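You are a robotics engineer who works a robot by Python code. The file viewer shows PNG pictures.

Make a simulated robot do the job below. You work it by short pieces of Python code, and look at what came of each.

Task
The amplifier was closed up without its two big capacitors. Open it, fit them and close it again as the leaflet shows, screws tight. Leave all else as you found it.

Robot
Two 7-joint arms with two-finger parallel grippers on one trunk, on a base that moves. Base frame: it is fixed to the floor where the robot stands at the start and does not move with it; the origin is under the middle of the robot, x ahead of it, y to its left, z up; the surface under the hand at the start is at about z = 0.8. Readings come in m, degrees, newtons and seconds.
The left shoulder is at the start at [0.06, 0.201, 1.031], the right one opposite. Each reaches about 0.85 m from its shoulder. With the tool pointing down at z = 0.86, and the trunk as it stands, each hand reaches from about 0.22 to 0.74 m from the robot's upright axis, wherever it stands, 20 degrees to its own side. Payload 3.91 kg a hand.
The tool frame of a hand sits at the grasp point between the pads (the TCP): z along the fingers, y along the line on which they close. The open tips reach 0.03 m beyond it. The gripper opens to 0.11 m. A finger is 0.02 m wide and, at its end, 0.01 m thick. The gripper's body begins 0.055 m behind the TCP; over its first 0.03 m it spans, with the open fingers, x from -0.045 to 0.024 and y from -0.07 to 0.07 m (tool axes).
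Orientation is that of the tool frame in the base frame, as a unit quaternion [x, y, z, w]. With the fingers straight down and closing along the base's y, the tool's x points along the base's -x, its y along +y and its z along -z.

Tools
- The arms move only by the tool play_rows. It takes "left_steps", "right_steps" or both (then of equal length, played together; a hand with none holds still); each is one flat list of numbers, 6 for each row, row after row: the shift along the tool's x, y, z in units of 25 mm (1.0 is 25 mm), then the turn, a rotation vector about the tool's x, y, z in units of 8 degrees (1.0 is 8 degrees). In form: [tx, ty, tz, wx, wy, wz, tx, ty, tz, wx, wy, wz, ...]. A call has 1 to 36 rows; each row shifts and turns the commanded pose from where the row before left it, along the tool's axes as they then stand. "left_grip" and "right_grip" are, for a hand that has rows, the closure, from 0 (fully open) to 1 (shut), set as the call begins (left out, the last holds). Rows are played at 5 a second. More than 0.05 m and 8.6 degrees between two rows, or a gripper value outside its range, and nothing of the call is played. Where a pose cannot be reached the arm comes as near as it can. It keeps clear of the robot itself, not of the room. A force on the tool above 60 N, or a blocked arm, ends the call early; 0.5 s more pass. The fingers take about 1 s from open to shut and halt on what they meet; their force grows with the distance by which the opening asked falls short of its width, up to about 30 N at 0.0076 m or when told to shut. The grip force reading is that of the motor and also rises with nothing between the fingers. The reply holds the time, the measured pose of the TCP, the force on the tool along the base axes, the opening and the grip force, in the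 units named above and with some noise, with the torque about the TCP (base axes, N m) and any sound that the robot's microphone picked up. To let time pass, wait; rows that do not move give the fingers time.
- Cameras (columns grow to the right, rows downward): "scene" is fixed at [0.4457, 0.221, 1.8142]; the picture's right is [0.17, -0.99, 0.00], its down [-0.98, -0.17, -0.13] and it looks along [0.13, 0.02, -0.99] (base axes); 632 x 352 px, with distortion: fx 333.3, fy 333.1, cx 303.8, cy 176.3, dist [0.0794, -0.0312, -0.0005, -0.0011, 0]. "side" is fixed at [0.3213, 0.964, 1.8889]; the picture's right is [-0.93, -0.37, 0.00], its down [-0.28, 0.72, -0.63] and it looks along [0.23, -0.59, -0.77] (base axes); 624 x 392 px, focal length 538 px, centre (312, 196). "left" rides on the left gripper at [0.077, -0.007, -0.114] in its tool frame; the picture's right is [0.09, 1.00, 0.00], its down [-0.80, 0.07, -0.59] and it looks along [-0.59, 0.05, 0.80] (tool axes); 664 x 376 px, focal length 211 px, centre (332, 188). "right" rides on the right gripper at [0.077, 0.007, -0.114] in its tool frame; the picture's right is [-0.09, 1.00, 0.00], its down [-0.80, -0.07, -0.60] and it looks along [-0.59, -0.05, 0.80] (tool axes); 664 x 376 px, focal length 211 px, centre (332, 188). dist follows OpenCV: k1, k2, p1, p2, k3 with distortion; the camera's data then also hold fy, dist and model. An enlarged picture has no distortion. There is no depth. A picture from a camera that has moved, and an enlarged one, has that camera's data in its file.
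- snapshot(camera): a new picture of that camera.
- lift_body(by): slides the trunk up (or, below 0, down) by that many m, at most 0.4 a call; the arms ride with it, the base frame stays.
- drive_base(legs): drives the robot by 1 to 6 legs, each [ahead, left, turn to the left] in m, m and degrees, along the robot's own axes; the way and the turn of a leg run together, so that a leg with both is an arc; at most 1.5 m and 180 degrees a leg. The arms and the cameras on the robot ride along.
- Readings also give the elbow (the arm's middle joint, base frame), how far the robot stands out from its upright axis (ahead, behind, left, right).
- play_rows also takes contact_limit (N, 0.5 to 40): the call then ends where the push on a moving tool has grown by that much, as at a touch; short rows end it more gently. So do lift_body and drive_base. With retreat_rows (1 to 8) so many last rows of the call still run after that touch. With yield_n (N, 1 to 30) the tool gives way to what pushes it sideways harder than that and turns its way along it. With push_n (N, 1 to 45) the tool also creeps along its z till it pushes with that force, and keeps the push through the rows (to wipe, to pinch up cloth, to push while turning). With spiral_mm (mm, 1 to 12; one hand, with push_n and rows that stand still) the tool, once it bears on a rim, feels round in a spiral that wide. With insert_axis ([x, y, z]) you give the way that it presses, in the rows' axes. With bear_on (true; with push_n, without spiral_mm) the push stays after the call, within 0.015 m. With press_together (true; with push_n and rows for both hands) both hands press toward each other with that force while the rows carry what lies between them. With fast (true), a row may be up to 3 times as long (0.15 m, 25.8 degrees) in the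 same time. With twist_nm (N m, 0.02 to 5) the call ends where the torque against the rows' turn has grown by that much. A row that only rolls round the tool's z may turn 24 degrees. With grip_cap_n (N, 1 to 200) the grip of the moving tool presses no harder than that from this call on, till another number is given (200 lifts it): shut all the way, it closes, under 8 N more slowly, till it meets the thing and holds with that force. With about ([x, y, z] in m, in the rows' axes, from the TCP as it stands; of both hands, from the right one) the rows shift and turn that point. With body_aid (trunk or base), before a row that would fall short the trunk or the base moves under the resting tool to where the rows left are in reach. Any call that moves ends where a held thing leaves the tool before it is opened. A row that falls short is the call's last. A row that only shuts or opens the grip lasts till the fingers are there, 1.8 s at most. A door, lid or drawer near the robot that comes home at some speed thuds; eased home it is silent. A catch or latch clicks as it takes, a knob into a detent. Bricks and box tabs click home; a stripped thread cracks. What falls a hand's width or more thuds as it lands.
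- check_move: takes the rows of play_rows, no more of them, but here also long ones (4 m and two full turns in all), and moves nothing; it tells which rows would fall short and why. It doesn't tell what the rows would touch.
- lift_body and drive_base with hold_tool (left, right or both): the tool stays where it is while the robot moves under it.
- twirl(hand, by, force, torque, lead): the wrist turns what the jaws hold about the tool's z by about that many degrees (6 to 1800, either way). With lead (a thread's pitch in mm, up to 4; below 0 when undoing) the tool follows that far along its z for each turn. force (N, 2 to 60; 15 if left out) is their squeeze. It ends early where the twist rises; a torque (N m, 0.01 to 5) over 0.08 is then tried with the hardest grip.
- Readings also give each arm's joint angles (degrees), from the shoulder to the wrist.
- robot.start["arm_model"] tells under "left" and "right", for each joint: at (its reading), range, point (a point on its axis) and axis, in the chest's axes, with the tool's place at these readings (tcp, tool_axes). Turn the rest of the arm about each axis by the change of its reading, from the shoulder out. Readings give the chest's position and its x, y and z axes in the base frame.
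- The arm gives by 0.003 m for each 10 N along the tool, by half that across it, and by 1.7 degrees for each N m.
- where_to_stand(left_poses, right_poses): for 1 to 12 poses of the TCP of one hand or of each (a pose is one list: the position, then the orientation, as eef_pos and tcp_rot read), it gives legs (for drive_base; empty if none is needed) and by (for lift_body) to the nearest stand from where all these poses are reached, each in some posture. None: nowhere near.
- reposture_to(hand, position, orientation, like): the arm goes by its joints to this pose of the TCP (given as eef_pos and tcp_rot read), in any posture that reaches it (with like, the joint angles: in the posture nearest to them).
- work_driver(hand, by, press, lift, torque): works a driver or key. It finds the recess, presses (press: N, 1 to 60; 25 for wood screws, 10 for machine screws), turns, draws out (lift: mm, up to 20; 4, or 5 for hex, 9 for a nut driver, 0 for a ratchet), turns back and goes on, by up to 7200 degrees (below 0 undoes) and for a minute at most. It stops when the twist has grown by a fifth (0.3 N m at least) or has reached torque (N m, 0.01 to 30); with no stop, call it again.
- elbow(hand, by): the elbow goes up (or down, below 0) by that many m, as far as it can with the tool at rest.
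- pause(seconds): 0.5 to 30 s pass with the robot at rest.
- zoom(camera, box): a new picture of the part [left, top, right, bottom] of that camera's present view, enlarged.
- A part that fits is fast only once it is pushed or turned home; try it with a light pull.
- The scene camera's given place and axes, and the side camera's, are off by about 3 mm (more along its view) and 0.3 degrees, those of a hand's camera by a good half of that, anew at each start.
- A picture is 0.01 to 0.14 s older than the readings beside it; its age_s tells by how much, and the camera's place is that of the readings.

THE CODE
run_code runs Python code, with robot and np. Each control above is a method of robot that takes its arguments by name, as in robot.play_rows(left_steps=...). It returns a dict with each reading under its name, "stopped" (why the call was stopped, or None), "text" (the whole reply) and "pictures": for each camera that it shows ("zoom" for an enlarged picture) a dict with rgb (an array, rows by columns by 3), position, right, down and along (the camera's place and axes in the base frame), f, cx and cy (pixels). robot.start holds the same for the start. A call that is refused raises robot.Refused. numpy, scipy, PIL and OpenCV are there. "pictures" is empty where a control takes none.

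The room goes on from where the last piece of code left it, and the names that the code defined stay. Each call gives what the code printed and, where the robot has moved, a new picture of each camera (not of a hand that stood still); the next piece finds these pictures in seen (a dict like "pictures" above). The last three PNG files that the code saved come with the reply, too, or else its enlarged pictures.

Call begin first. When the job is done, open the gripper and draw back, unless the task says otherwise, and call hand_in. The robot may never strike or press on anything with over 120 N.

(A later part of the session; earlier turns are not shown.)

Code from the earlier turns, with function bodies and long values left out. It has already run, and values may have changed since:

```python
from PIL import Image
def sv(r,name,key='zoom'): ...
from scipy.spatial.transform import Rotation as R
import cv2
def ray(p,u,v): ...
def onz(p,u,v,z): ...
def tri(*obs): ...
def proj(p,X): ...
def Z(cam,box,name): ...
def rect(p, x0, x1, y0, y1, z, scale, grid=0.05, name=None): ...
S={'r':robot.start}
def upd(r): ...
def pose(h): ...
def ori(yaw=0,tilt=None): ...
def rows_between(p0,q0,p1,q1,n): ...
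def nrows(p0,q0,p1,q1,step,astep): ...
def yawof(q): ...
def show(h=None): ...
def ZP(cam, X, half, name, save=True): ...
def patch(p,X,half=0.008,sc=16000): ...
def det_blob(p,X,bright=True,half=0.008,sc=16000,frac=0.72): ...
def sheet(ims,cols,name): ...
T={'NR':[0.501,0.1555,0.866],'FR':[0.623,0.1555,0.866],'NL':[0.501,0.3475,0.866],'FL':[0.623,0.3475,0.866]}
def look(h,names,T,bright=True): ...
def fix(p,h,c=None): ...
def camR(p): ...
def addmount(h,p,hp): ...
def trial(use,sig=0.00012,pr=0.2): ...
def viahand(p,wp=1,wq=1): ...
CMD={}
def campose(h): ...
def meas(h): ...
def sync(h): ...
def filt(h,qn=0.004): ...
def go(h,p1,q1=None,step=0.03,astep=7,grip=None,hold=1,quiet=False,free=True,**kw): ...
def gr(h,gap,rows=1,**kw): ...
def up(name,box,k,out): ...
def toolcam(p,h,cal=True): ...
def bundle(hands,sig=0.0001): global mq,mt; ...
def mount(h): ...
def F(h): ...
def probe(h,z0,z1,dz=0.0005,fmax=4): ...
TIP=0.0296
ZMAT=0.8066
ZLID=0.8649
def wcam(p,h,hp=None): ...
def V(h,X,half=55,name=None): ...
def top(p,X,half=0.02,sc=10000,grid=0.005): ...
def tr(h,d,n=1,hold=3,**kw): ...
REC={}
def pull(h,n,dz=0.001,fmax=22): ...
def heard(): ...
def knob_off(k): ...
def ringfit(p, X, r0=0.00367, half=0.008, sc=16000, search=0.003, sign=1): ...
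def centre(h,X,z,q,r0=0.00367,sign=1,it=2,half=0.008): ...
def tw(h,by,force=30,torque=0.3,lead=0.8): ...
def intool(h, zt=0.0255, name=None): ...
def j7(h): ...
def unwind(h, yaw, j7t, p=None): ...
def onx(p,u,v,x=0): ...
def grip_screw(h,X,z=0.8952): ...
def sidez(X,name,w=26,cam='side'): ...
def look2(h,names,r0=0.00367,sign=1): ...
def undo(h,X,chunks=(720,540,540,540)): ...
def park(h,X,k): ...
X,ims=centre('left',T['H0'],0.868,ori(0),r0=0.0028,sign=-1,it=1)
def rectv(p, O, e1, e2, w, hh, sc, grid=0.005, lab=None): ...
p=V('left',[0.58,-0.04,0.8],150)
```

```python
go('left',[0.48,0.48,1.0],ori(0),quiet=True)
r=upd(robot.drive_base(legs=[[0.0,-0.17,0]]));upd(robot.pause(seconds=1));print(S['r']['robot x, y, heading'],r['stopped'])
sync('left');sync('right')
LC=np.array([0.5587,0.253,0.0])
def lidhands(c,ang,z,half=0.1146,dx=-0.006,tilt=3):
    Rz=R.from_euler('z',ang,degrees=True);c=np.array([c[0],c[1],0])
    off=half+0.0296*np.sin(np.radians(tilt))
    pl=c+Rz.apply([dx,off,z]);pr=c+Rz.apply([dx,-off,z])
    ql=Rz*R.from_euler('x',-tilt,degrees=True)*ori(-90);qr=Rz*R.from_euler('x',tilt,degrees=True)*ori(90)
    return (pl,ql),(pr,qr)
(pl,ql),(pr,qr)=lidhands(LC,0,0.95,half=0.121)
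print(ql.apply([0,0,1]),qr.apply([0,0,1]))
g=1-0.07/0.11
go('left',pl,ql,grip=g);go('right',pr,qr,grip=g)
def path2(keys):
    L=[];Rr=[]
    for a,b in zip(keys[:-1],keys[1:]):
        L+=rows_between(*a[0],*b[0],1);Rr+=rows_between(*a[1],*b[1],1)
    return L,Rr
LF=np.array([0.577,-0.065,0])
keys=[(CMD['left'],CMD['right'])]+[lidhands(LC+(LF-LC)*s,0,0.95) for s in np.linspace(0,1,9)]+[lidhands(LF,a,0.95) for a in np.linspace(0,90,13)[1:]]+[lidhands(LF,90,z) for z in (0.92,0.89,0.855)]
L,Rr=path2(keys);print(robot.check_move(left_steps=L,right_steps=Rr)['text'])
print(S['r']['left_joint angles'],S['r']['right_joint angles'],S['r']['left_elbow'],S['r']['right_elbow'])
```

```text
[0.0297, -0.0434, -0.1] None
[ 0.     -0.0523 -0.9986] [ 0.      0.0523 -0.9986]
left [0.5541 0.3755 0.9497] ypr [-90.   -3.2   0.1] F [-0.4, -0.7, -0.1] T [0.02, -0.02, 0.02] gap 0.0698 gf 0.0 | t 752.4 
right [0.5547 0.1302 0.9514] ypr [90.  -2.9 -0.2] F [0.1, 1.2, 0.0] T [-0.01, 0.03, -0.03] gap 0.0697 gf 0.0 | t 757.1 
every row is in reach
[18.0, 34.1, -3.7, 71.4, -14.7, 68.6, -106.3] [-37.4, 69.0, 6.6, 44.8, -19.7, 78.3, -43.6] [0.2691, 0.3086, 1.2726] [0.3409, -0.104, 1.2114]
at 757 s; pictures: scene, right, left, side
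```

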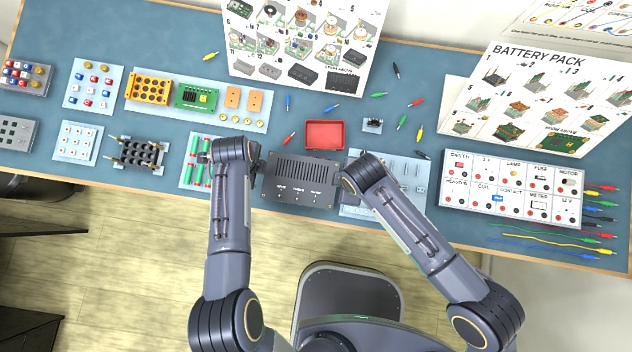

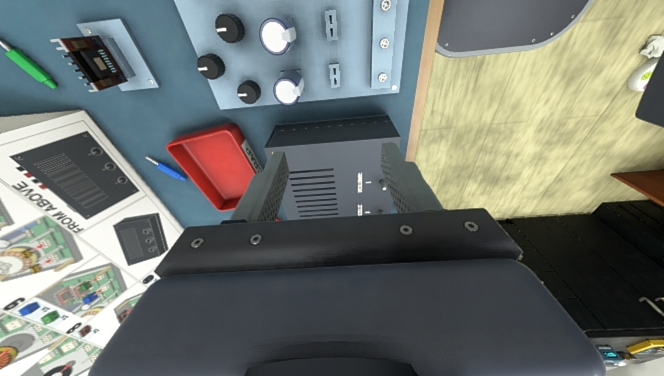

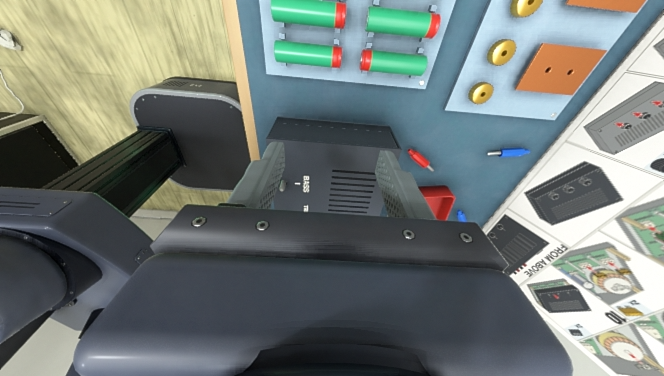

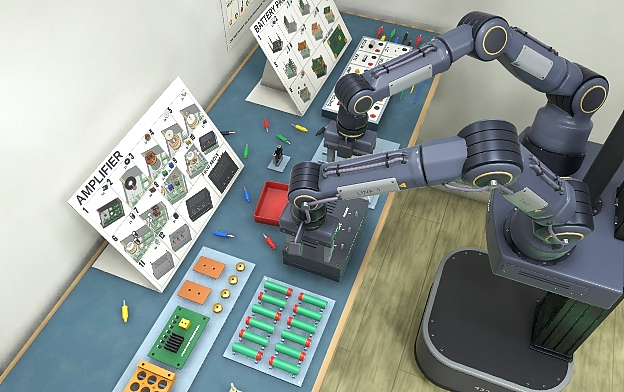

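```python
def go2(keys,hold=2,**kw):
    keys=[(CMD['left'],CMD['right'])]+list(keys);L,Rr=path2(keys);L+=[0.0]*6*hold;Rr+=[0.0]*6*hold
    r=upd(robot.play_rows(left_steps=L,right_steps=Rr,**kw))
    CMD['left'],CMD['right']=keys[-1]
    if r['stopped']: print('STOP',r['stopped']);sync('left');sync('right')
    return r
def rel():
    a,b=meas('left')[0],meas('right')[0]
    print('errL',np.round((a-CMD['left'][0])*1e3,1),'errR',np.round((b-CMD['right'][0])*1e3,1),'dist',round(np.linalg.norm(a-b),4),'FL',F('left'),'FR',F('right'),heard())
H_=0.121
go2([lidhands(LC,0,0.95,H_)]);rel()
for s0,s1 in [(0,0.5),(0.5,1)]:
    go2([lidhands(LC+(LF-LC)*s,0,0.95,H_) for s in np.linspace(s0,s1,11)[1:]]);rel()
for a0 in (0,30,60):
    go2([lidhands(LF,a,0.95,H_) for a in np.linspace(a0,a0+30,9)[1:]]);rel()
print(S['r']['left_joint angles'],S['r']['right_joint angles'],S['r']['left_elbow'],S['r']['right_elbow'])
```

```text
errL [ 0.1  0.6 -0.7] errR [ 1.3 -0.4 -0.1] dist 0.2462 FL [-0.1  0.  -0.2] FR [-0.3  0.4 -0.2] []
errL [-1.8 -1.   2.2] errR [-1.2 -1.5 -1.1] dist 0.2455 FL [-0.3 -0.5 -0.2] FR [-0.4 -0.2 -0.9] []
errL [ 0.1 -0.6  2.6] errR [-0.6 -0.3 -0.6] dist 0.2448 FL [ 0.4  0.7 -0.6] FR [ 1.  -0.7  0.5] []
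errL [-0.2 -1.5  2.1] errR [-1.8 -0.5 -0.9] dist 0.2435 FL [-0.1 -0.7  0.2] FR [-0.2  0.6 -0.3] []
errL [ 0.7 -1.9  2.4] errR [-1.6 -0.7 -1.1] dist 0.2425 FL [-0.9  0.5 -0.3] FR [-0.9 -0.1 -1.1] []
STOP stopped in row 9 (left hand): the arm was blocked (arm near the other arm); the commanded pose is now the measured one
errL [0. 0. 0.] errR [0. 0. 0.] dist 0.2437 FL [-0.6  0.   0.3] FR [-0.7 -0.2  0.7] []
[-49.4, 39.9, -19.7, 96.0, -7.0, 54.4, 31.4] [-17.3, 83.3, 14.2, 2.5, -32.4, 102.8, -159.5] [0.2285, 0.091, 1.3308] [0.4113, -0.1635, 1.0998]
at 770 s; pictures: scene, right, left, side
```

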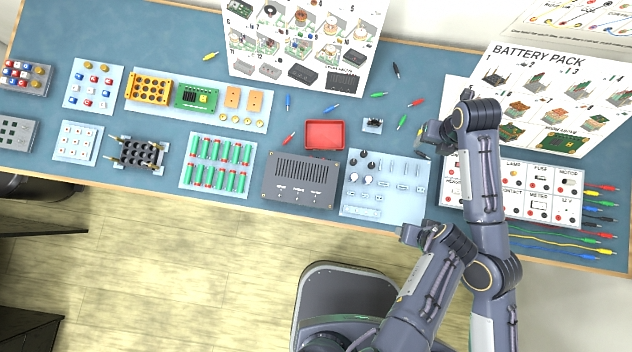

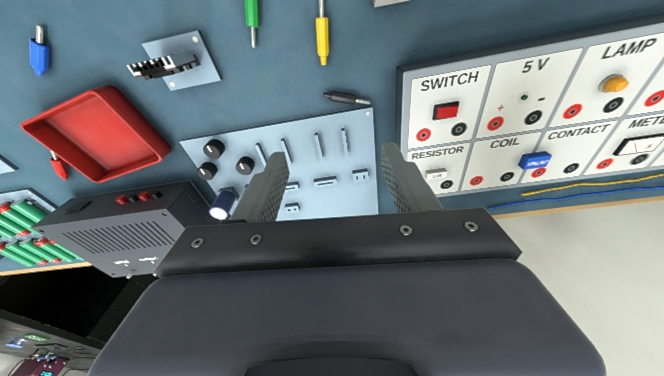

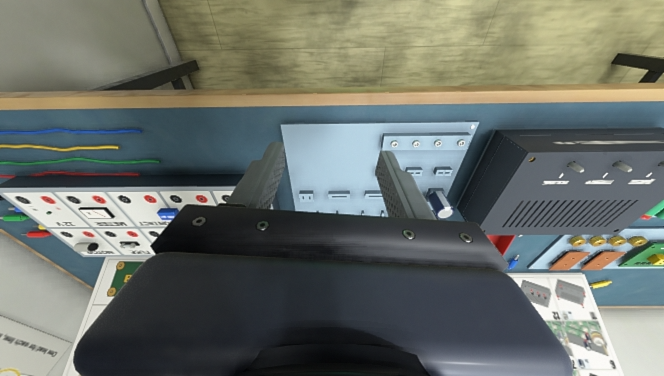

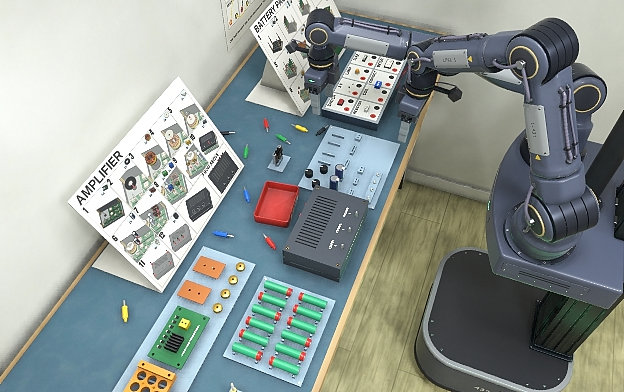

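```python
go2([lidhands(LF,a,0.95,H_) for a in np.linspace(86,0,14)]);rel()
go2([lidhands(LF+[-0.08*s,0.1*s,0],0,0.95+0.02*s,H_) for s in np.linspace(0,1,6)[1:]]);rel()
r=upd(robot.drive_base(legs=[[0.075,-0.045,0]]));upd(robot.pause(seconds=1));print(S['r']['robot x, y, heading'],r['stopped'])
sync('left');sync('right')
(pl,ql),(pr,qr)=lidhands(LF,0,0.95,H_)
go('right',pr,qr);go('left',pl,ql)
print(S['r']['left_joint angles'],S['r']['right_joint angles'],S['r']['left_elbow'],S['r']['right_elbow'])
for a0 in (0,30,60):
    r=go2([lidhands(LF,a,0.95,H_) for a in np.linspace(a0,a0+30,9)[1:]]);rel()
    if r['stopped']: break
print(S['r']['left_joint angles'],S['r']['right_joint angles'],S['r']['left_elbow'],S['r']['right_elbow'])
```

```text
errL [-0.8  2.3  1.1] errR [-2.6 -0.9 -2.1] dist 0.2483 FL [ 0.   0.4 -0.6] FR [ 0.7  0.5 -0.4] []
errL [0.7 1.4 0.9] errR [-1.3 -1.6 -2.5] dist 0.2481 FL [ 0.  -0.3 -0.9] FR [-0.9 -0.1  0.3] []
[0.1044, -0.0853, -0.1] None
right [ 0.5699 -0.188   0.9482] ypr [90.3 -2.9 -0. ] F [-0.4, -0.3, -0.2] T [0.02, 0.04, 0.0] gap 0.0697 gf 0.1 | t 778.6 
left [0.5698 0.0577 0.9499] ypr [-90.2  -3.2   0.1] F [0.7, 0.3, 0.2] T [0.0, 0.02, 0.02] gap 0.0698 gf 0.0 | t 779.8 
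[-11.7, 29.7, 0.6, 98.0, -20.2, 57.4, -66.4] [-14.9, 32.8, 3.4, 96.5, -21.7, 58.0, -59.5] [0.329, 0.1839, 1.3148] [0.3407, -0.3414, 1.3136]
errL [ 0.9 -0.8 -0.5] errR [-0.1 -1.2  0.1] dist 0.2449 FL [-0.5 -1.1  0.2] FR [-0.7  0.4 -0.9] []
errL [ 0.5 -0.1 -0.3] errR [ 1.1 -0.6 -0.6] dist 0.2459 FL [ 0.4 -0.5 -0.7] FR [-1.4  0.3  0.2] []
errL [ 2.2 -0.8 -0.4] errR [-1.   0.3 -0.6] dist 0.2418 FL [0.1 0.5 0.2] FR [-0.3  0.2 -0.1] []
[-49.3, 29.0, -13.8, 112.9, -15.0, 49.8, 46.9] [-16.9, 64.8, 20.4, 46.2, -34.8, 85.1, -143.7] [0.2691, 0.0997, 1.3475] [0.4536, -0.2539, 1.195]
at 787 s; pictures: scene, right, left, side
```

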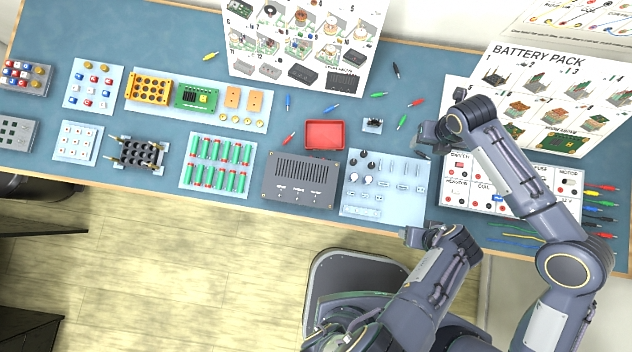

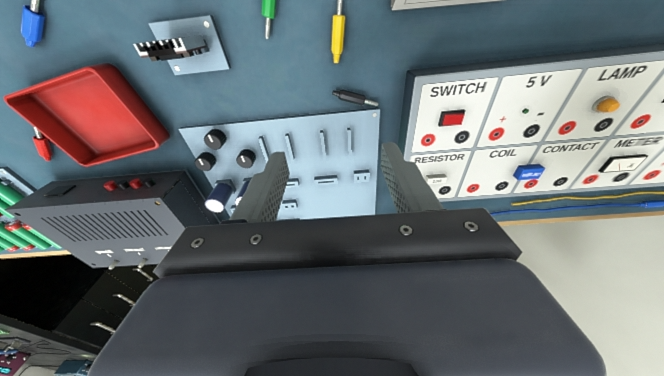

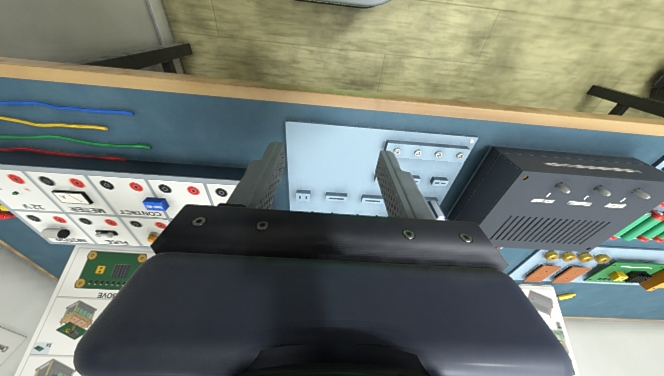

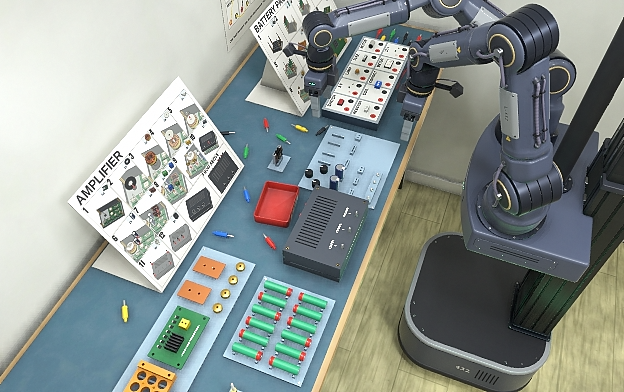

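```python
r=go2([lidhands(LF,90,z,H_) for z in np.linspace(0.95,0.865,8)[1:]],contact_limit=6);rel()
print(S['r']['left_elbow'],S['r']['right_elbow'])
Image.fromarray(robot.snapshot(camera='side')['pictures']['side']['rgb']).save('a.png')
r=go2([lidhands(LF,90,z,H_) for z in np.linspace(0.865,0.95,5)[1:]])
r=go2([lidhands(LF,a,0.95,H_) for a in np.linspace(90,0,16)[1:]]);rel()
r=go2([lidhands(LF+(LC-LF)*s,0,0.95,H_) for s in np.linspace(0,1,14)[1:]]);rel()
for i in range(3):
    filt('left',0.05);filt('right',0.05);go2([lidhands(LC,0,0.95-0.012*(i+1),H_)]);rel()
pL=V('left',[0.5587,0.358,0.8649],130);pR=V('right',[0.5587,0.148,0.8649],130)
sheet([rect(pL,0.48,0.64,0.32,0.38,ZLID,5000,0.005),rect(pR,0.48,0.64,0.125,0.185,ZLID,5000,0.005)],2,'b')
print(S['r']['left_joint angles'],S['r']['right_joint angles'])
```

```text
errL [ 1.5 -1.6 -0.2] errR [-0.4 -1.9 -0.3] dist 0.2432 FL [ 0.6 -0.8  0.4] FR [ 0.3 -0.1  0. ] []
[0.314, 0.0537, 1.3255] [0.4718, -0.2547, 1.1643]
errL [ 1.2 -0.4  1.5] errR [-0.7 -0.   1.4] dist 0.2447 FL [-1.  -0.4 -1. ] FR [ 0.1 -0.2 -0.3] []
errL [1.7 0.5 1.1] errR [ 0.5 -0.8  0.3] dist 0.2464 FL [ 0.5  0.9 -0.2] FR [-0.1 -0.7 -0.3] []
errL [1.1 1.  1.2] errR [ 0.2 -1.6 -0.7] dist 0.2478 FL [-0.4 -0.4  0.6] FR [ 0.1 -0.1 -0.5] []
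errL [0.4 0.2 0. ] errR [-0.1 -0.4  0.4] dist 0.2457 FL [1.  0.4 0.9] FR [0.1 0.  0.2] []
errL [-0.2  1.   1. ] errR [-0.2 -0.3  0. ] dist 0.2464 FL [ 0.2  0.9 -0.9] FR [ 0.5  0.3 -0.9] []
[25.6, 27.9, -6.1, 85.0, -13.8, 58.7, -114.7] [-43.2, 67.8, 7.5, 58.4, -20.1, 67.9, -33.1]
at 802 s; pictures: scene, right, left, side, a.png, b.png
```

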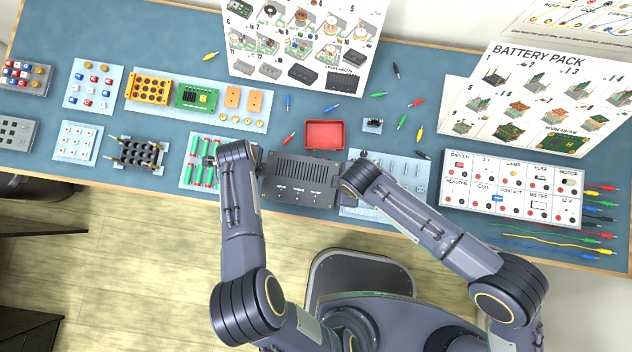

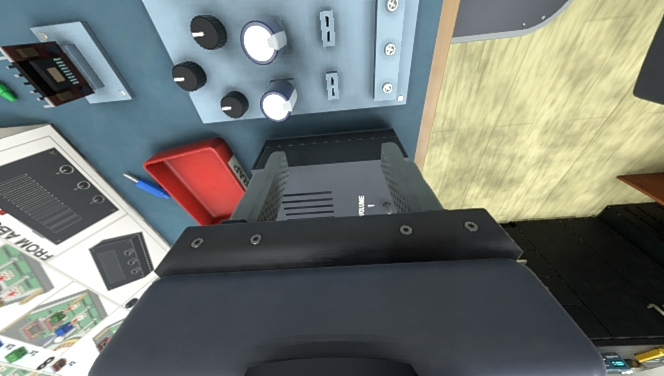

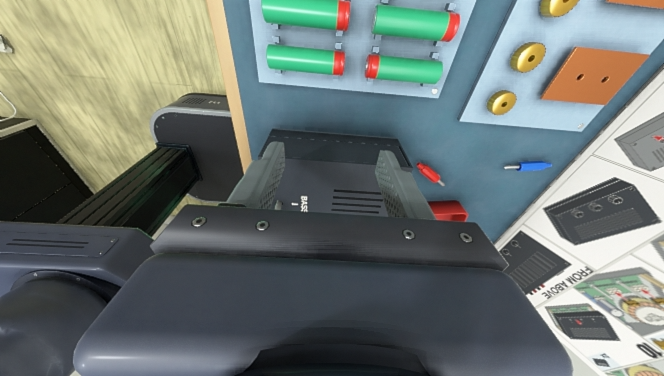

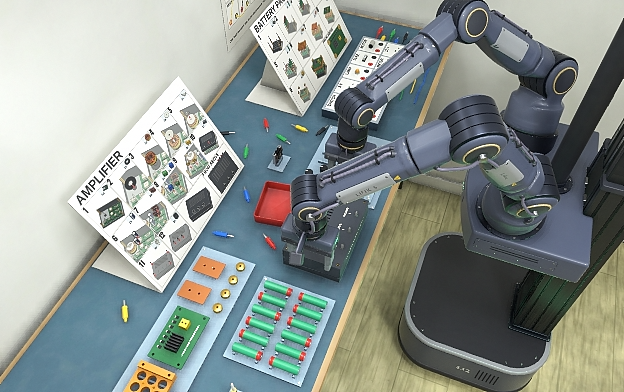

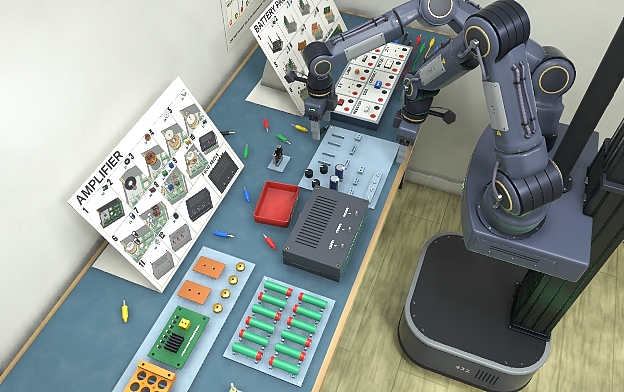

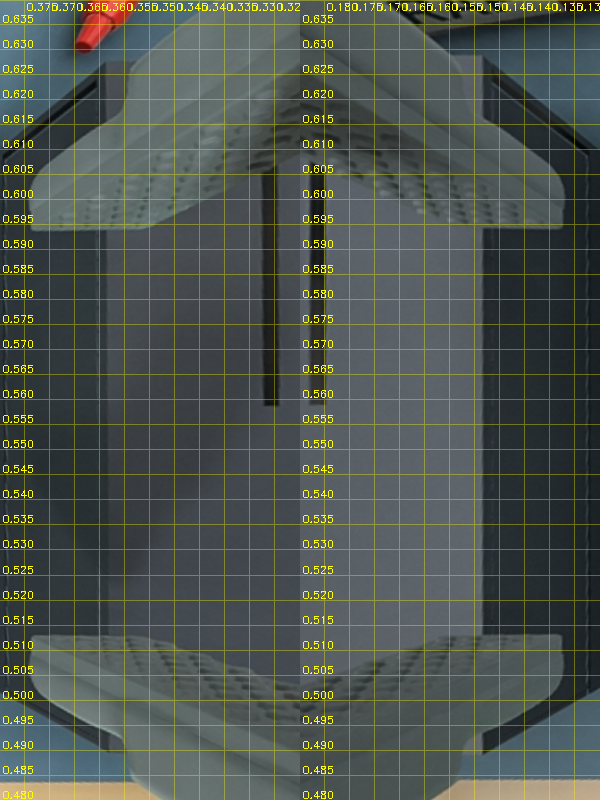

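```python
LC=np.array([0.5587,0.2533,0]);ZG=0.8726
r=go2([lidhands(LC,0,z,H_) for z in np.linspace(0.914,ZG,8)[1:]],contact_limit=5);rel()
filt('left');filt('right')
for hf in [0.118,0.1165,0.1155,0.1145,0.1137]:
    r=go2([lidhands(LC,0,ZG,hf)],hold=3);print(hf,end=' ');rel()
    if abs(F('left')[1])>4 or abs(F('right')[1])>4: break
```

```text
errL [-1.1 -0.6  0.1] errR [ 0.3 -0.5 -1.2] dist 0.245 FL [-0.4 -0.6 -0.7] FR [-0.8  0.4  0.2] []
0.118 errL [-0.1 -0.3  0.4] errR [ 0.4  1.  -0.7] dist 0.2378 FL [ 0.3  1.  -0.4] FR [-0.2 -0.1 -0.8] []
0.1165 errL [-0.3 -0.9 -0.2] errR [-0.1  0.8  0.2] dist 0.2344 FL [ 0.  -0.3 -0.1] FR [ 0.5  1.3 -0.6] []
0.1155 errL [-0.4 -0.8  1.2] errR [-0.5  0.7 -1.3] dist 0.2326 FL [ 0.5 -1.1 -0.3] FR [ 0.5 -0.9  1.1] []
0.1145 errL [-0.5  1.2  1.9] errR [-0.4 -0.5 -1.3] dist 0.2337 FL [-0.2  1.7 -0.6] FR [ 0.2 -2.1 -0.3] []
0.1137 errL [-0.7  1.1  1.6] errR [-0.1 -0.3 -1.4] dist 0.232 FL [-0.4  5.3  0.6] FR [-0.8 -5.3  0. ] []
at 808 s; pictures: scene, right, left, side
```

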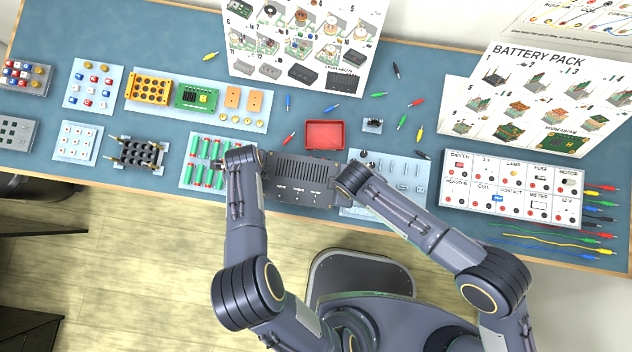

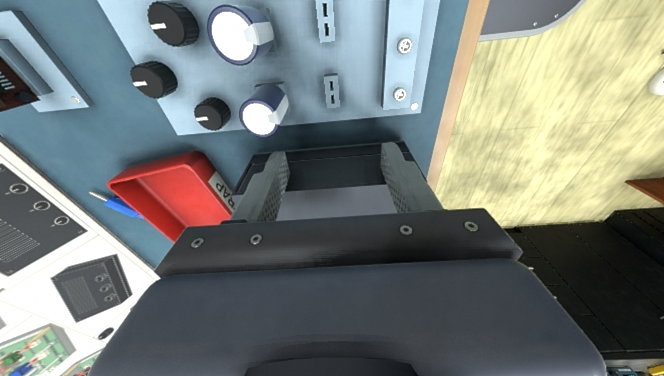

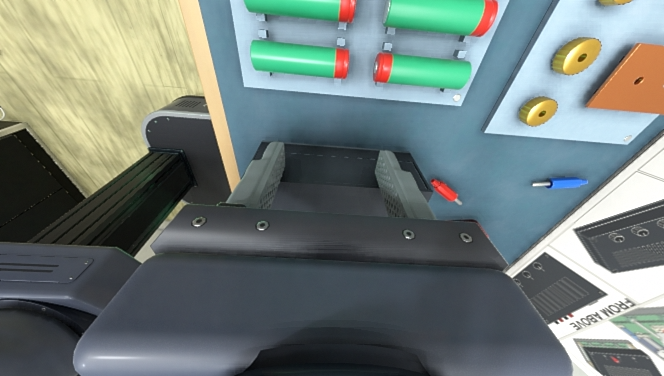

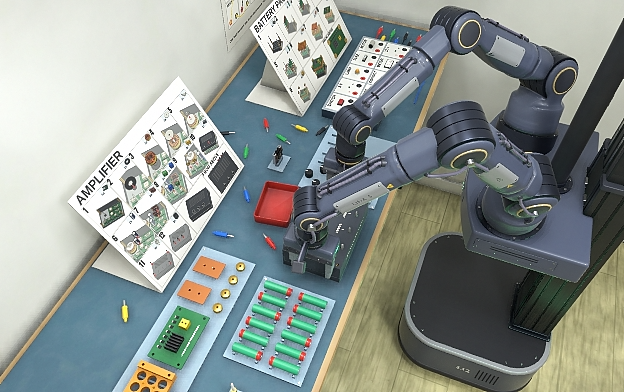

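```python
def sq():
    a,b=CMD['left'][0],CMD['right'][0];u=(a-b)/np.linalg.norm(a-b);return (F('left')@u-F('right')@u)/2
def st(tag=''):
    print(tag,'squeeze',round(sq(),1),'sum',np.round(F('left')+F('right'),1),'TL',S['r']['left_ft_torque'],'TR',S['r']['right_ft_torque'],pose('left')[0],pose('right')[0],heard())
for hf in [0.1125,0.1115,0.1107]:
    go2([lidhands(LC,0,ZG,hf)],hold=3);st(hf)
    if sq()>17: break
HF=hf
for dz in [0.002,0.004,0.008]:
    go2([lidhands(LC,0,ZG+dz,HF)],hold=3);st(dz)
    if (F('left')+F('right'))[2]<-10: break
Z('side',[272,190,382,288],'a');V('right',[0.5587,0.148,0.83],110,'b');
```

```text
0.1125 squeeze 7.3 sum [-0.4  0.4  1. ] TL [0.19, -0.02, -0.07] TR [-0.2, -0.02, 0.03] [0.5519 0.3691 0.8749] [0.5534 0.1368 0.8719] []
0.1115 squeeze 9.4 sum [ 0.9  0.  -0.3] TL [0.26, 0.0, -0.08] TR [-0.28, 0.03, 0.05] [0.5513 0.3689 0.8751] [0.5536 0.1369 0.8715] []
0.1107 squeeze 10.8 sum [ 0.2 -0.6  0.6] TL [0.35, -0.01, -0.08] TR [-0.33, 0.03, 0.03] [0.5516 0.3689 0.8753] [0.5537 0.137  0.8718] []
0.002 squeeze 11.0 sum [ 1.2  0.7 -0.7] TL [0.32, 0.0, -0.13] TR [-0.32, 0.0, 0.04] [0.5521 0.37   0.8758] [0.552  0.1381 0.8738] []
0.004 squeeze 11.4 sum [ 1.   0.6 -1.4] TL [0.31, 0.04, -0.08] TR [-0.31, 0.0, 0.07] [0.5523 0.3688 0.8773] [0.5537 0.1371 0.8751] []
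0.008 squeeze 11.8 sum [-0.5 -0.1 -0.6] TL [0.34, 0.0, -0.08] TR [-0.35, -0.01, 0.08] [0.5513 0.3712 0.8831] [0.5549 0.1375 0.8784] []
at 814 s; pictures: scene, right, left, side, a.png, b.png
```

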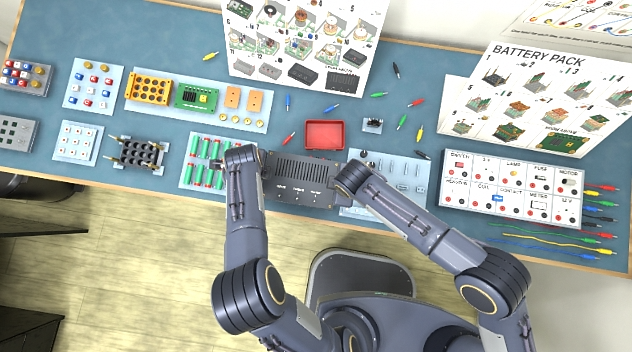

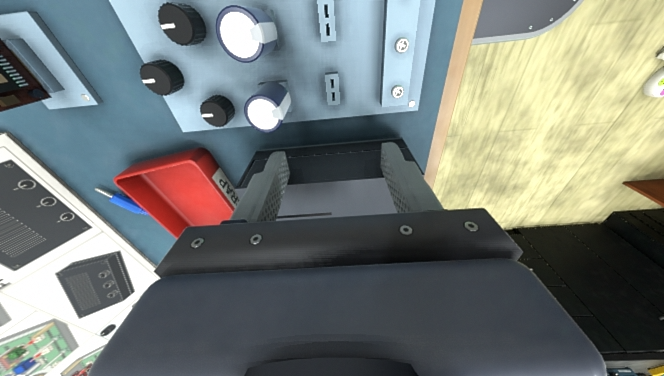

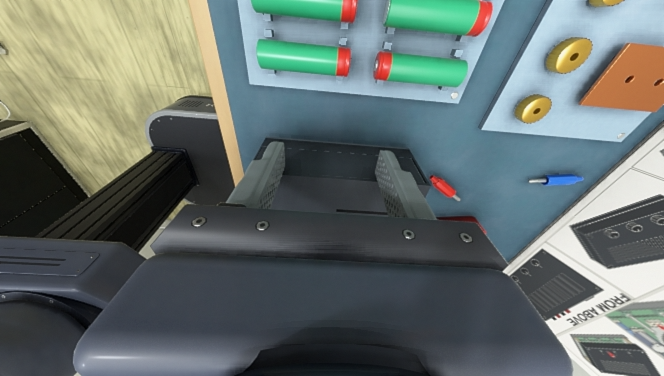

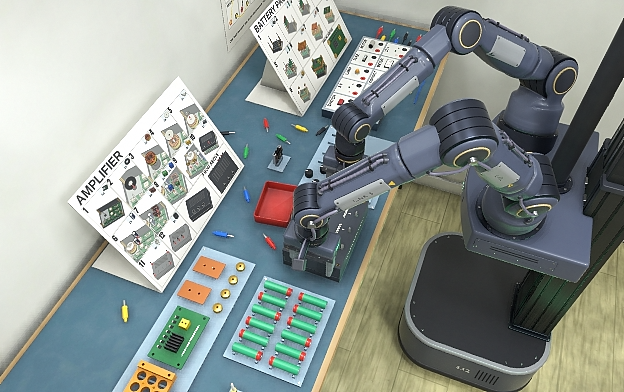

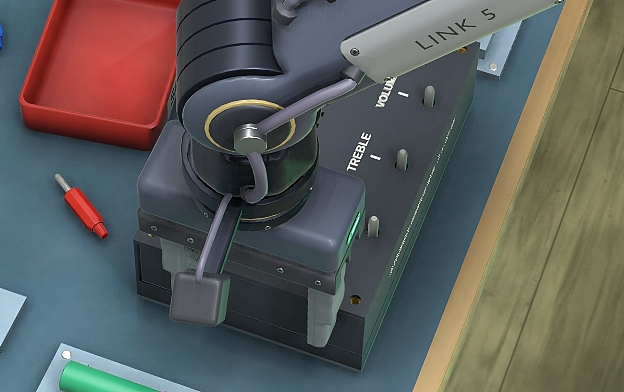

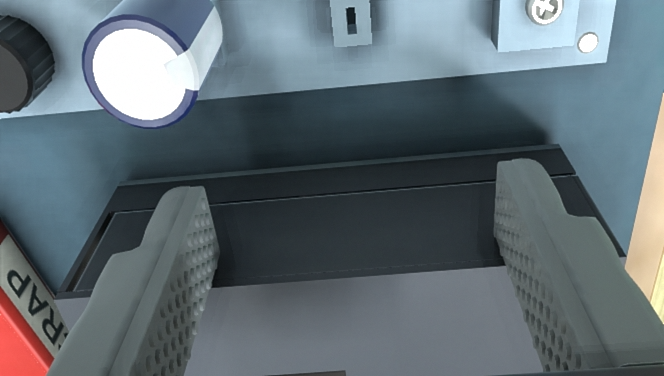

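```python
r=go2([lidhands(LC,0,ZG+dz,HF) for dz in (0.006,0.004,0.002,0.0)],hold=0);st('down');print(F('left'),F('right'))
upd(robot.pause(seconds=0.5));st('pause');print(F('left'),F('right'))
r=go2([lidhands(LC,0,ZG+dz,HF) for dz in (0.002,0.004,0.006,0.008)],hold=0);st('up');print(F('left'),F('right'))
upd(robot.pause(seconds=0.5));st('pause');print(F('left'),F('right'))
print(S['r']['text'])
V('right',[0.5587,0.148,0.83],110,'b');V('left',[0.5587,0.358,0.83],110,'a');
```

```text
down squeeze 11.0 sum [0.5 0.9 1.8] TL [0.37, 0.02, -0.09] TR [-0.33, -0.02, 0.11] [0.5516 0.3688 0.8733] [0.5535 0.1372 0.8729] []
[ 0.  11.5  0.4] [  0.5 -10.6   1.4]
pause squeeze 10.8 sum [0.  0.4 0. ] TL [0.36, 0.0, -0.07] TR [-0.34, 0.01, 0.07] [0.5512 0.3688 0.8728] [0.5535 0.1372 0.8729] []
[-0.1 11.   0.1] [  0.1 -10.6  -0.1]
up squeeze 11.3 sum [-0.2 -0.4 -0.7] TL [0.31, -0.01, -0.11] TR [-0.34, -0.02, 0.07] [0.5524 0.3697 0.8804] [0.5535 0.1364 0.8789] []
[ 0.  11.1 -0.4] [ -0.2 -11.5  -0.3]
pause squeeze 11.6 sum [-0.2 -1.2 -0.7] TL [0.34, 0.0, -0.06] TR [-0.34, 0.0, 0.05] [0.5525 0.3697 0.8805] [0.5535 0.1364 0.8789] []
[ 0.  11.  -1.1] [ -0.2 -12.2   0.4]
time: 817.2
left_eef_pos: [0.5525, 0.3697, 0.8805]
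left_tcp_rot: [0.707, 0.707, -0.013, 0.014]
left_force: [0.0, 11.0, -1.1]
left_mean force: [0.04, 10.85, -0.01]
left_ft_torque: [0.34, 0.0, -0.06]
left_finger_gap: 0.0698
left_gripper_force: 0.1
left_joint angles: [25.6, 30.9, -6.5, 87.4, -14.9, 53.4, -113.0]
left_elbow: [0.3184, 0.285, 1.2767]
right_eef_pos: [0.5535, 0.1364, 0.8789]
right_tcp_rot: [-0.707, 0.707, 0.013, 0.012]
right_force: [-0.2, -12.2, 0.4]
right_mean force: [0.04, -11.43, -0.39]
right_ft_torque: [-0.34, 0.0, 0.05]
right_finger_gap: 0.0697
right_gripper_force: 0.2
right_joint angles: [-43.4, 72.1, 6.9, 56.7, -20.7, 66.1, -32.7]
right_elbow: [0.3983, -0.1141, 1.2026]
trunk travel left (down, up): [-0.474, 0.116]
robot x, y, heading: [0.1044, -0.0853, -0.1]
stands out: [0.507, 0.287, 0.564, 0.297]
chest position: [0.1062, -0.0845, 1.03]
chest axes: [[1.0, 0.0014, -0.0021], [-0.0014, 1.0, -0.0017], [0.0021, 0.0017, 1.0]]
stops so far: 1
at 817 s; pictures: scene, side, b.png, a.png
```

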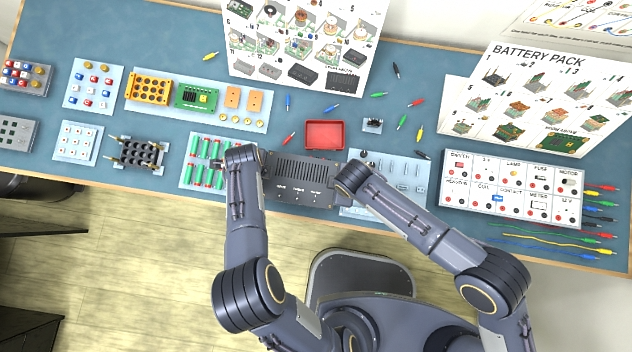

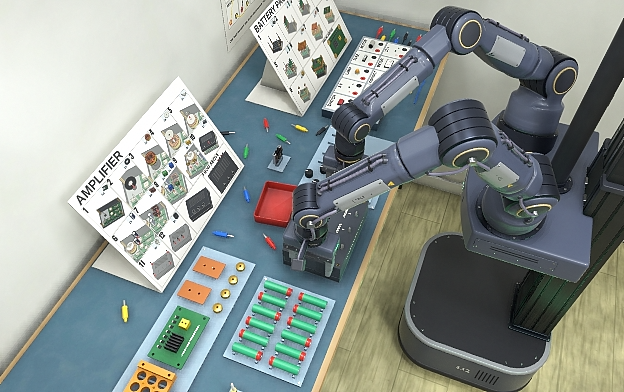

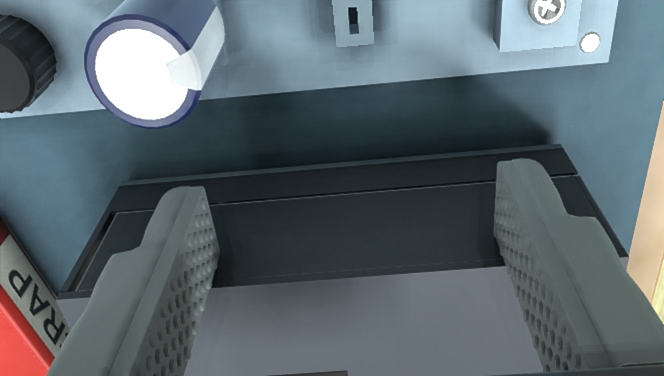

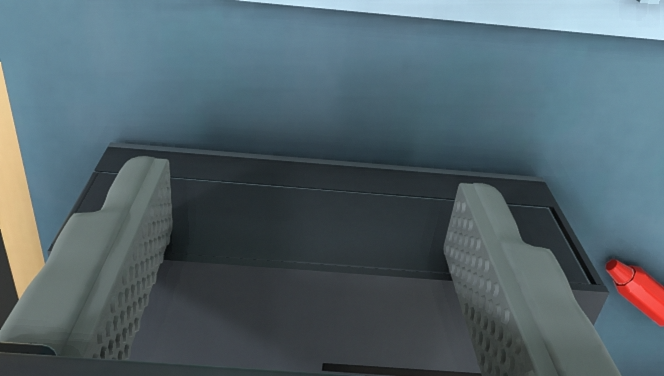

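```python
go2([lidhands(LC,0,ZG+0.008,hf) for hf in (0.113,0.116,0.121)])
go2([lidhands(LC,0,z,H_) for z in np.linspace(0.89,0.96,4)]);rel()
GAP=0.07;TH=17
def lidB(c,ang,zc,half,dx=-0.008,roll=(0,0)):
    Rz=R.from_euler('z',ang,degrees=True);c=np.array([c[0],c[1],0])
    ql=Rz*R.from_euler('x',-TH,degrees=True)*ori(0);qr=Rz*R.from_euler('x',TH,degrees=True)*ori(0)
    pl=c+Rz.apply([dx,half,zc+roll[0]])-ql.apply([0,GAP/2,TIP]);pr=c+Rz.apply([dx,-half,zc+roll[1]])-qr.apply([0,-GAP/2,TIP])
    return (pl,ql),(pr,qr)
(pl,ql),(pr,qr)=lidB(LC,0,0.93,0.135)
go('left',pl,ql);go('right',pr,qr)
r=go2([lidB(LC,0,0.93,hf) for hf in (0.125,0.115,0.108,0.1)]);rel()
keys=[(CMD['left'],CMD['right'])]+[lidB(LC+(LF-LC)*s,0,0.93,0.1) for s in np.linspace(0,1,9)]+[lidB(LF,a,0.93,0.1) for a in np.linspace(0,90,13)[1:]]+[lidB(LF,90,z,0.1) for z in (0.9,0.87,0.835)]
L,Rr=path2(keys);print(robot.check_move(left_steps=L,right_steps=Rr)['text'])
print(S['r']['left_joint angles'],S['r']['right_joint angles'])
```

```text
errL [-0.2  0.4  1.8] errR [1.2 1.2 0.4] dist 0.2442 FL [-0.1  0.   0. ] FR [-0.6 -0.6 -0.3] []
left [0.5511 0.3632 0.9685] ypr [  0.3   0.2 -17.1] F [-0.1, 0.5, 0.1] T [0.01, 0.01, 0.0] gap 0.0698 gf 0.0 | t 822.8 
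right [0.5508 0.1435 0.97  ] ypr [-0.4  0.4 17. ] F [0.2, 0.5, -0.8] T [0.02, -0.01, -0.02] gap 0.0697 gf 0.0 | t 825.8 
errL [0.4 0.1 0.1] errR [ 0.  -0.8 -1.1] dist 0.1513 FL [-0.1  0.2 -0.6] FR [0.  0.6 0.2] []
every row is in reach
[16.2, 25.0, -17.3, 82.0, 4.9, 72.4, -33.1] [-50.0, 64.5, -4.9, 55.9, 2.7, 61.8, 46.9]
at 827 s; pictures: scene, right, left, side
```

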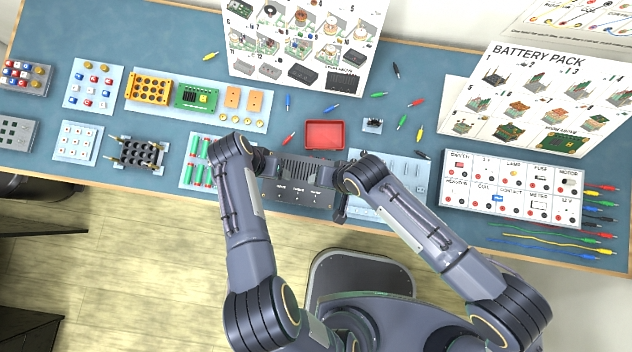

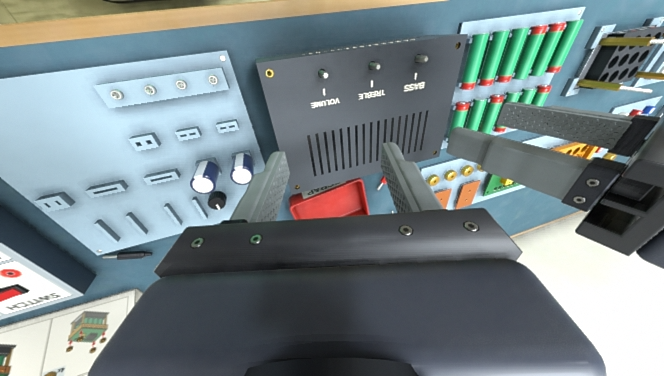

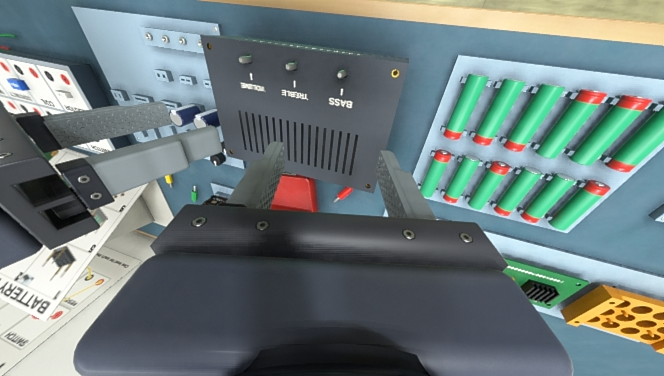

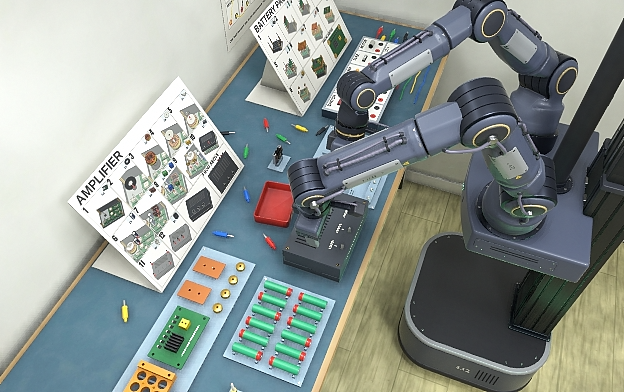

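```python
hf=0.1
r=go2([lidB(LC+(LF-LC)*s,0,0.93,hf) for s in np.linspace(0,1,17)[1:]]);rel()
for a0 in (0,30,60):
    r=go2([lidB(LF,a,0.93,hf) for a in np.linspace(a0,a0+30,9)[1:]]);rel()
    if r['stopped']: break
print(S['r']['left_joint angles'],S['r']['right_joint angles'],S['r']['left_elbow'],S['r']['right_elbow'])
if not r['stopped']:
    r=go2([lidB(LF,90,z,hf) for z in np.linspace(0.93,0.84,8)[1:]],contact_limit=6);rel()
    print(S['r']['left_joint angles'],S['r']['right_joint angles'],S['r']['left_elbow'],S['r']['right_elbow'])
```

```text
errL [-0.6 -0.5  2.5] errR [-0.7  0.3  0.3] dist 0.1496 FL [-0.1 -0.1  0.4] FR [-0.4  0.4  0.2] []
errL [-0.1 -0.6  0.9] errR [-1.8  1.  -0.7] dist 0.1481 FL [ 0.2 -0.2  0.4] FR [ 0.8 -0.3 -0.4] []
errL [ 0.7 -1.2  2.1] errR [-2.1  1.6  0.6] dist 0.1466 FL [-1.1 -0.4  0.2] FR [ 0.3 -0.1 -0.2] []
errL [ 1.5 -2.2  2.9] errR [-0.8  0.3  0.5] dist 0.1481 FL [ 1.1  0.  -0.2] FR [0.7 0.  0.3] []
[-73.8, 34.4, -44.4, 112.3, -4.9, 38.3, 126.2] [-21.1, 63.5, 9.4, 44.8, -17.5, 96.6, -57.9] [0.2148, 0.0378, 1.354] [0.4433, -0.2414, 1.2104]
errL [ 2.4 -1.2  0.9] errR [-0.8  1.6  0.2] dist 0.1472 FL [ 0.2  0.5 -0.3] FR [-0.3 -0.6 -0.2] []
[-65.5, 45.9, -38.1, 117.5, -0.2, 21.0, 124.6] [-18.3, 68.9, 8.5, 50.7, -18.5, 85.1, -58.1] [0.2632, -0.0128, 1.3245] [0.4655, -0.2366, 1.1767]
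at 842 s; pictures: scene, right, left, side
```

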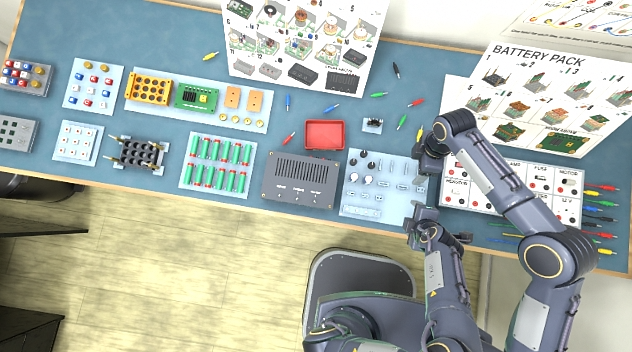

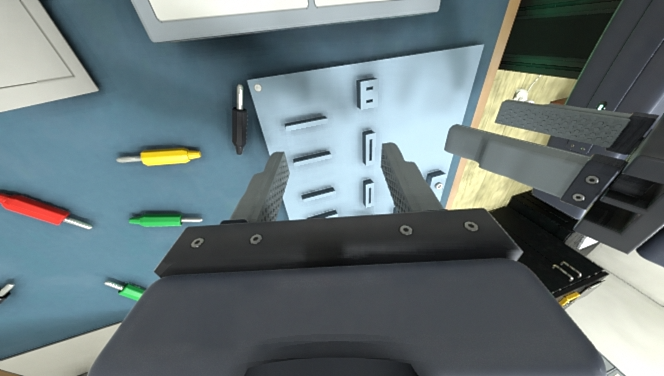

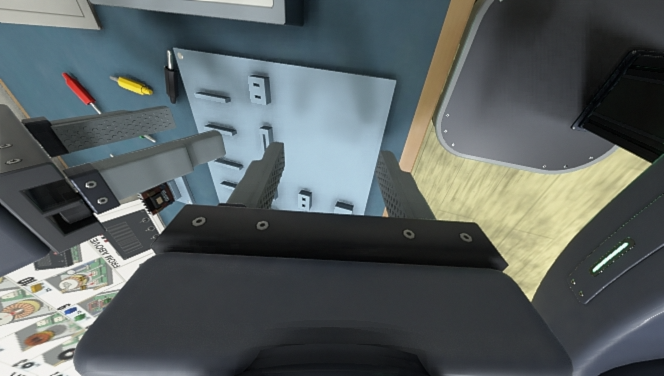

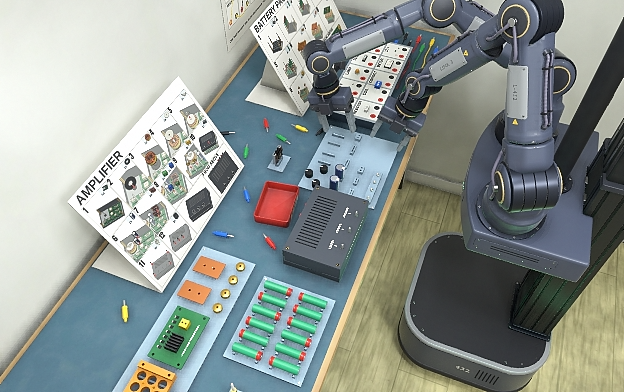

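```python
r=go2([lidB(LF,90,z,hf) for z in np.linspace(0.84,0.93,5)[1:]])
r=go2([lidB(LF,a,0.93,hf) for a in np.linspace(90,0,19)[1:]]);rel()
r=go2([lidB(LF+(LC-LF)*s,0,0.93,hf+0.012*s) for s in np.linspace(0,1,14)[1:]]);rel()
for i in range(4):
    filt('left',0.05);filt('right',0.05);go2([lidB(LC,0,0.93-0.013*(i+1),0.112)]);rel()
ZC=0.8505
r=go2([lidB(LC,0,z,0.112) for z in np.linspace(0.878,ZC,8)[1:]],contact_limit=5);rel()
filt('left');filt('right')
for hf in [0.108,0.106,0.105,0.104,0.103]:
    r=go2([lidB(LC,0,ZC,hf)],hold=3);print(hf,F('left'),F('right'),S['r']['left_finger_gap'],S['r']['right_finger_gap'])
    if abs(F('left')[1])>4 or abs(F('right')[1])>4: break
V('right',[0.55,0.17,0.85],110,'b');V('left',[0.55,0.335,0.85],110,'a');
```

```text
errL [ 0.3 -1.2  1.5] errR [-1.6  0.6 -0.5] dist 0.1486 FL [0.6 0.5 0.6] FR [-1.2 -0.2  0.9] []
errL [-1.5 -0.   0.4] errR [-1.1  0.3 -1.4] dist 0.174 FL [-0.5 -0.1  1. ] FR [ 0.3 -0.5 -0.5] []
errL [-0.9 -0.2  0.2] errR [-0.2 -1.2 -0.7] dist 0.1754 FL [0.3 1.2 0.1] FR [-0.2 -0.5  0.1] []
errL [-1.5 -0.5  0.1] errR [0.1 0.3 1. ] dist 0.1735 FL [-0.1 -0.6 -0.6] FR [0.5 0.  0.7] []
errL [-0.2  0.3 -0.5] errR [-0.4  0.2 -0.3] dist 0.1744 FL [-0.1  0.1 -0.1] FR [-0.5  0.3 -0.6] []
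errL [-0.8 -0.8 -0.5] errR [-0.7 -0.5  0.5] dist 0.1741 FL [ 0.3 -0.4  0.4] FR [-0.6  0.3 -0.1] []
errL [ 1.3 -0.8  1.1] errR [-0.3 -0.1 -1.2] dist 0.1738 FL [ 0.   0.1 -0.1] FR [ 0.1 -0.1  0.1] []
0.108 [-0.7  0.7 -0.3] [-0.8 -0.4 -0.5] 0.0698 0.0697
0.106 [ 0.2 -0.4  0. ] [ 0.2 -0.2 -0.4] 0.0698 0.0697
0.105 [0.4 0.4 0.2] [ 0.3 -1.9  0. ] 0.0699 0.0702
0.104 [-0.3  2.5  0.2] [ 0.  -4.2 -0.6] 0.0705 0.0704
at 861 s; pictures: scene, right, left, side, b.png, a.png
```

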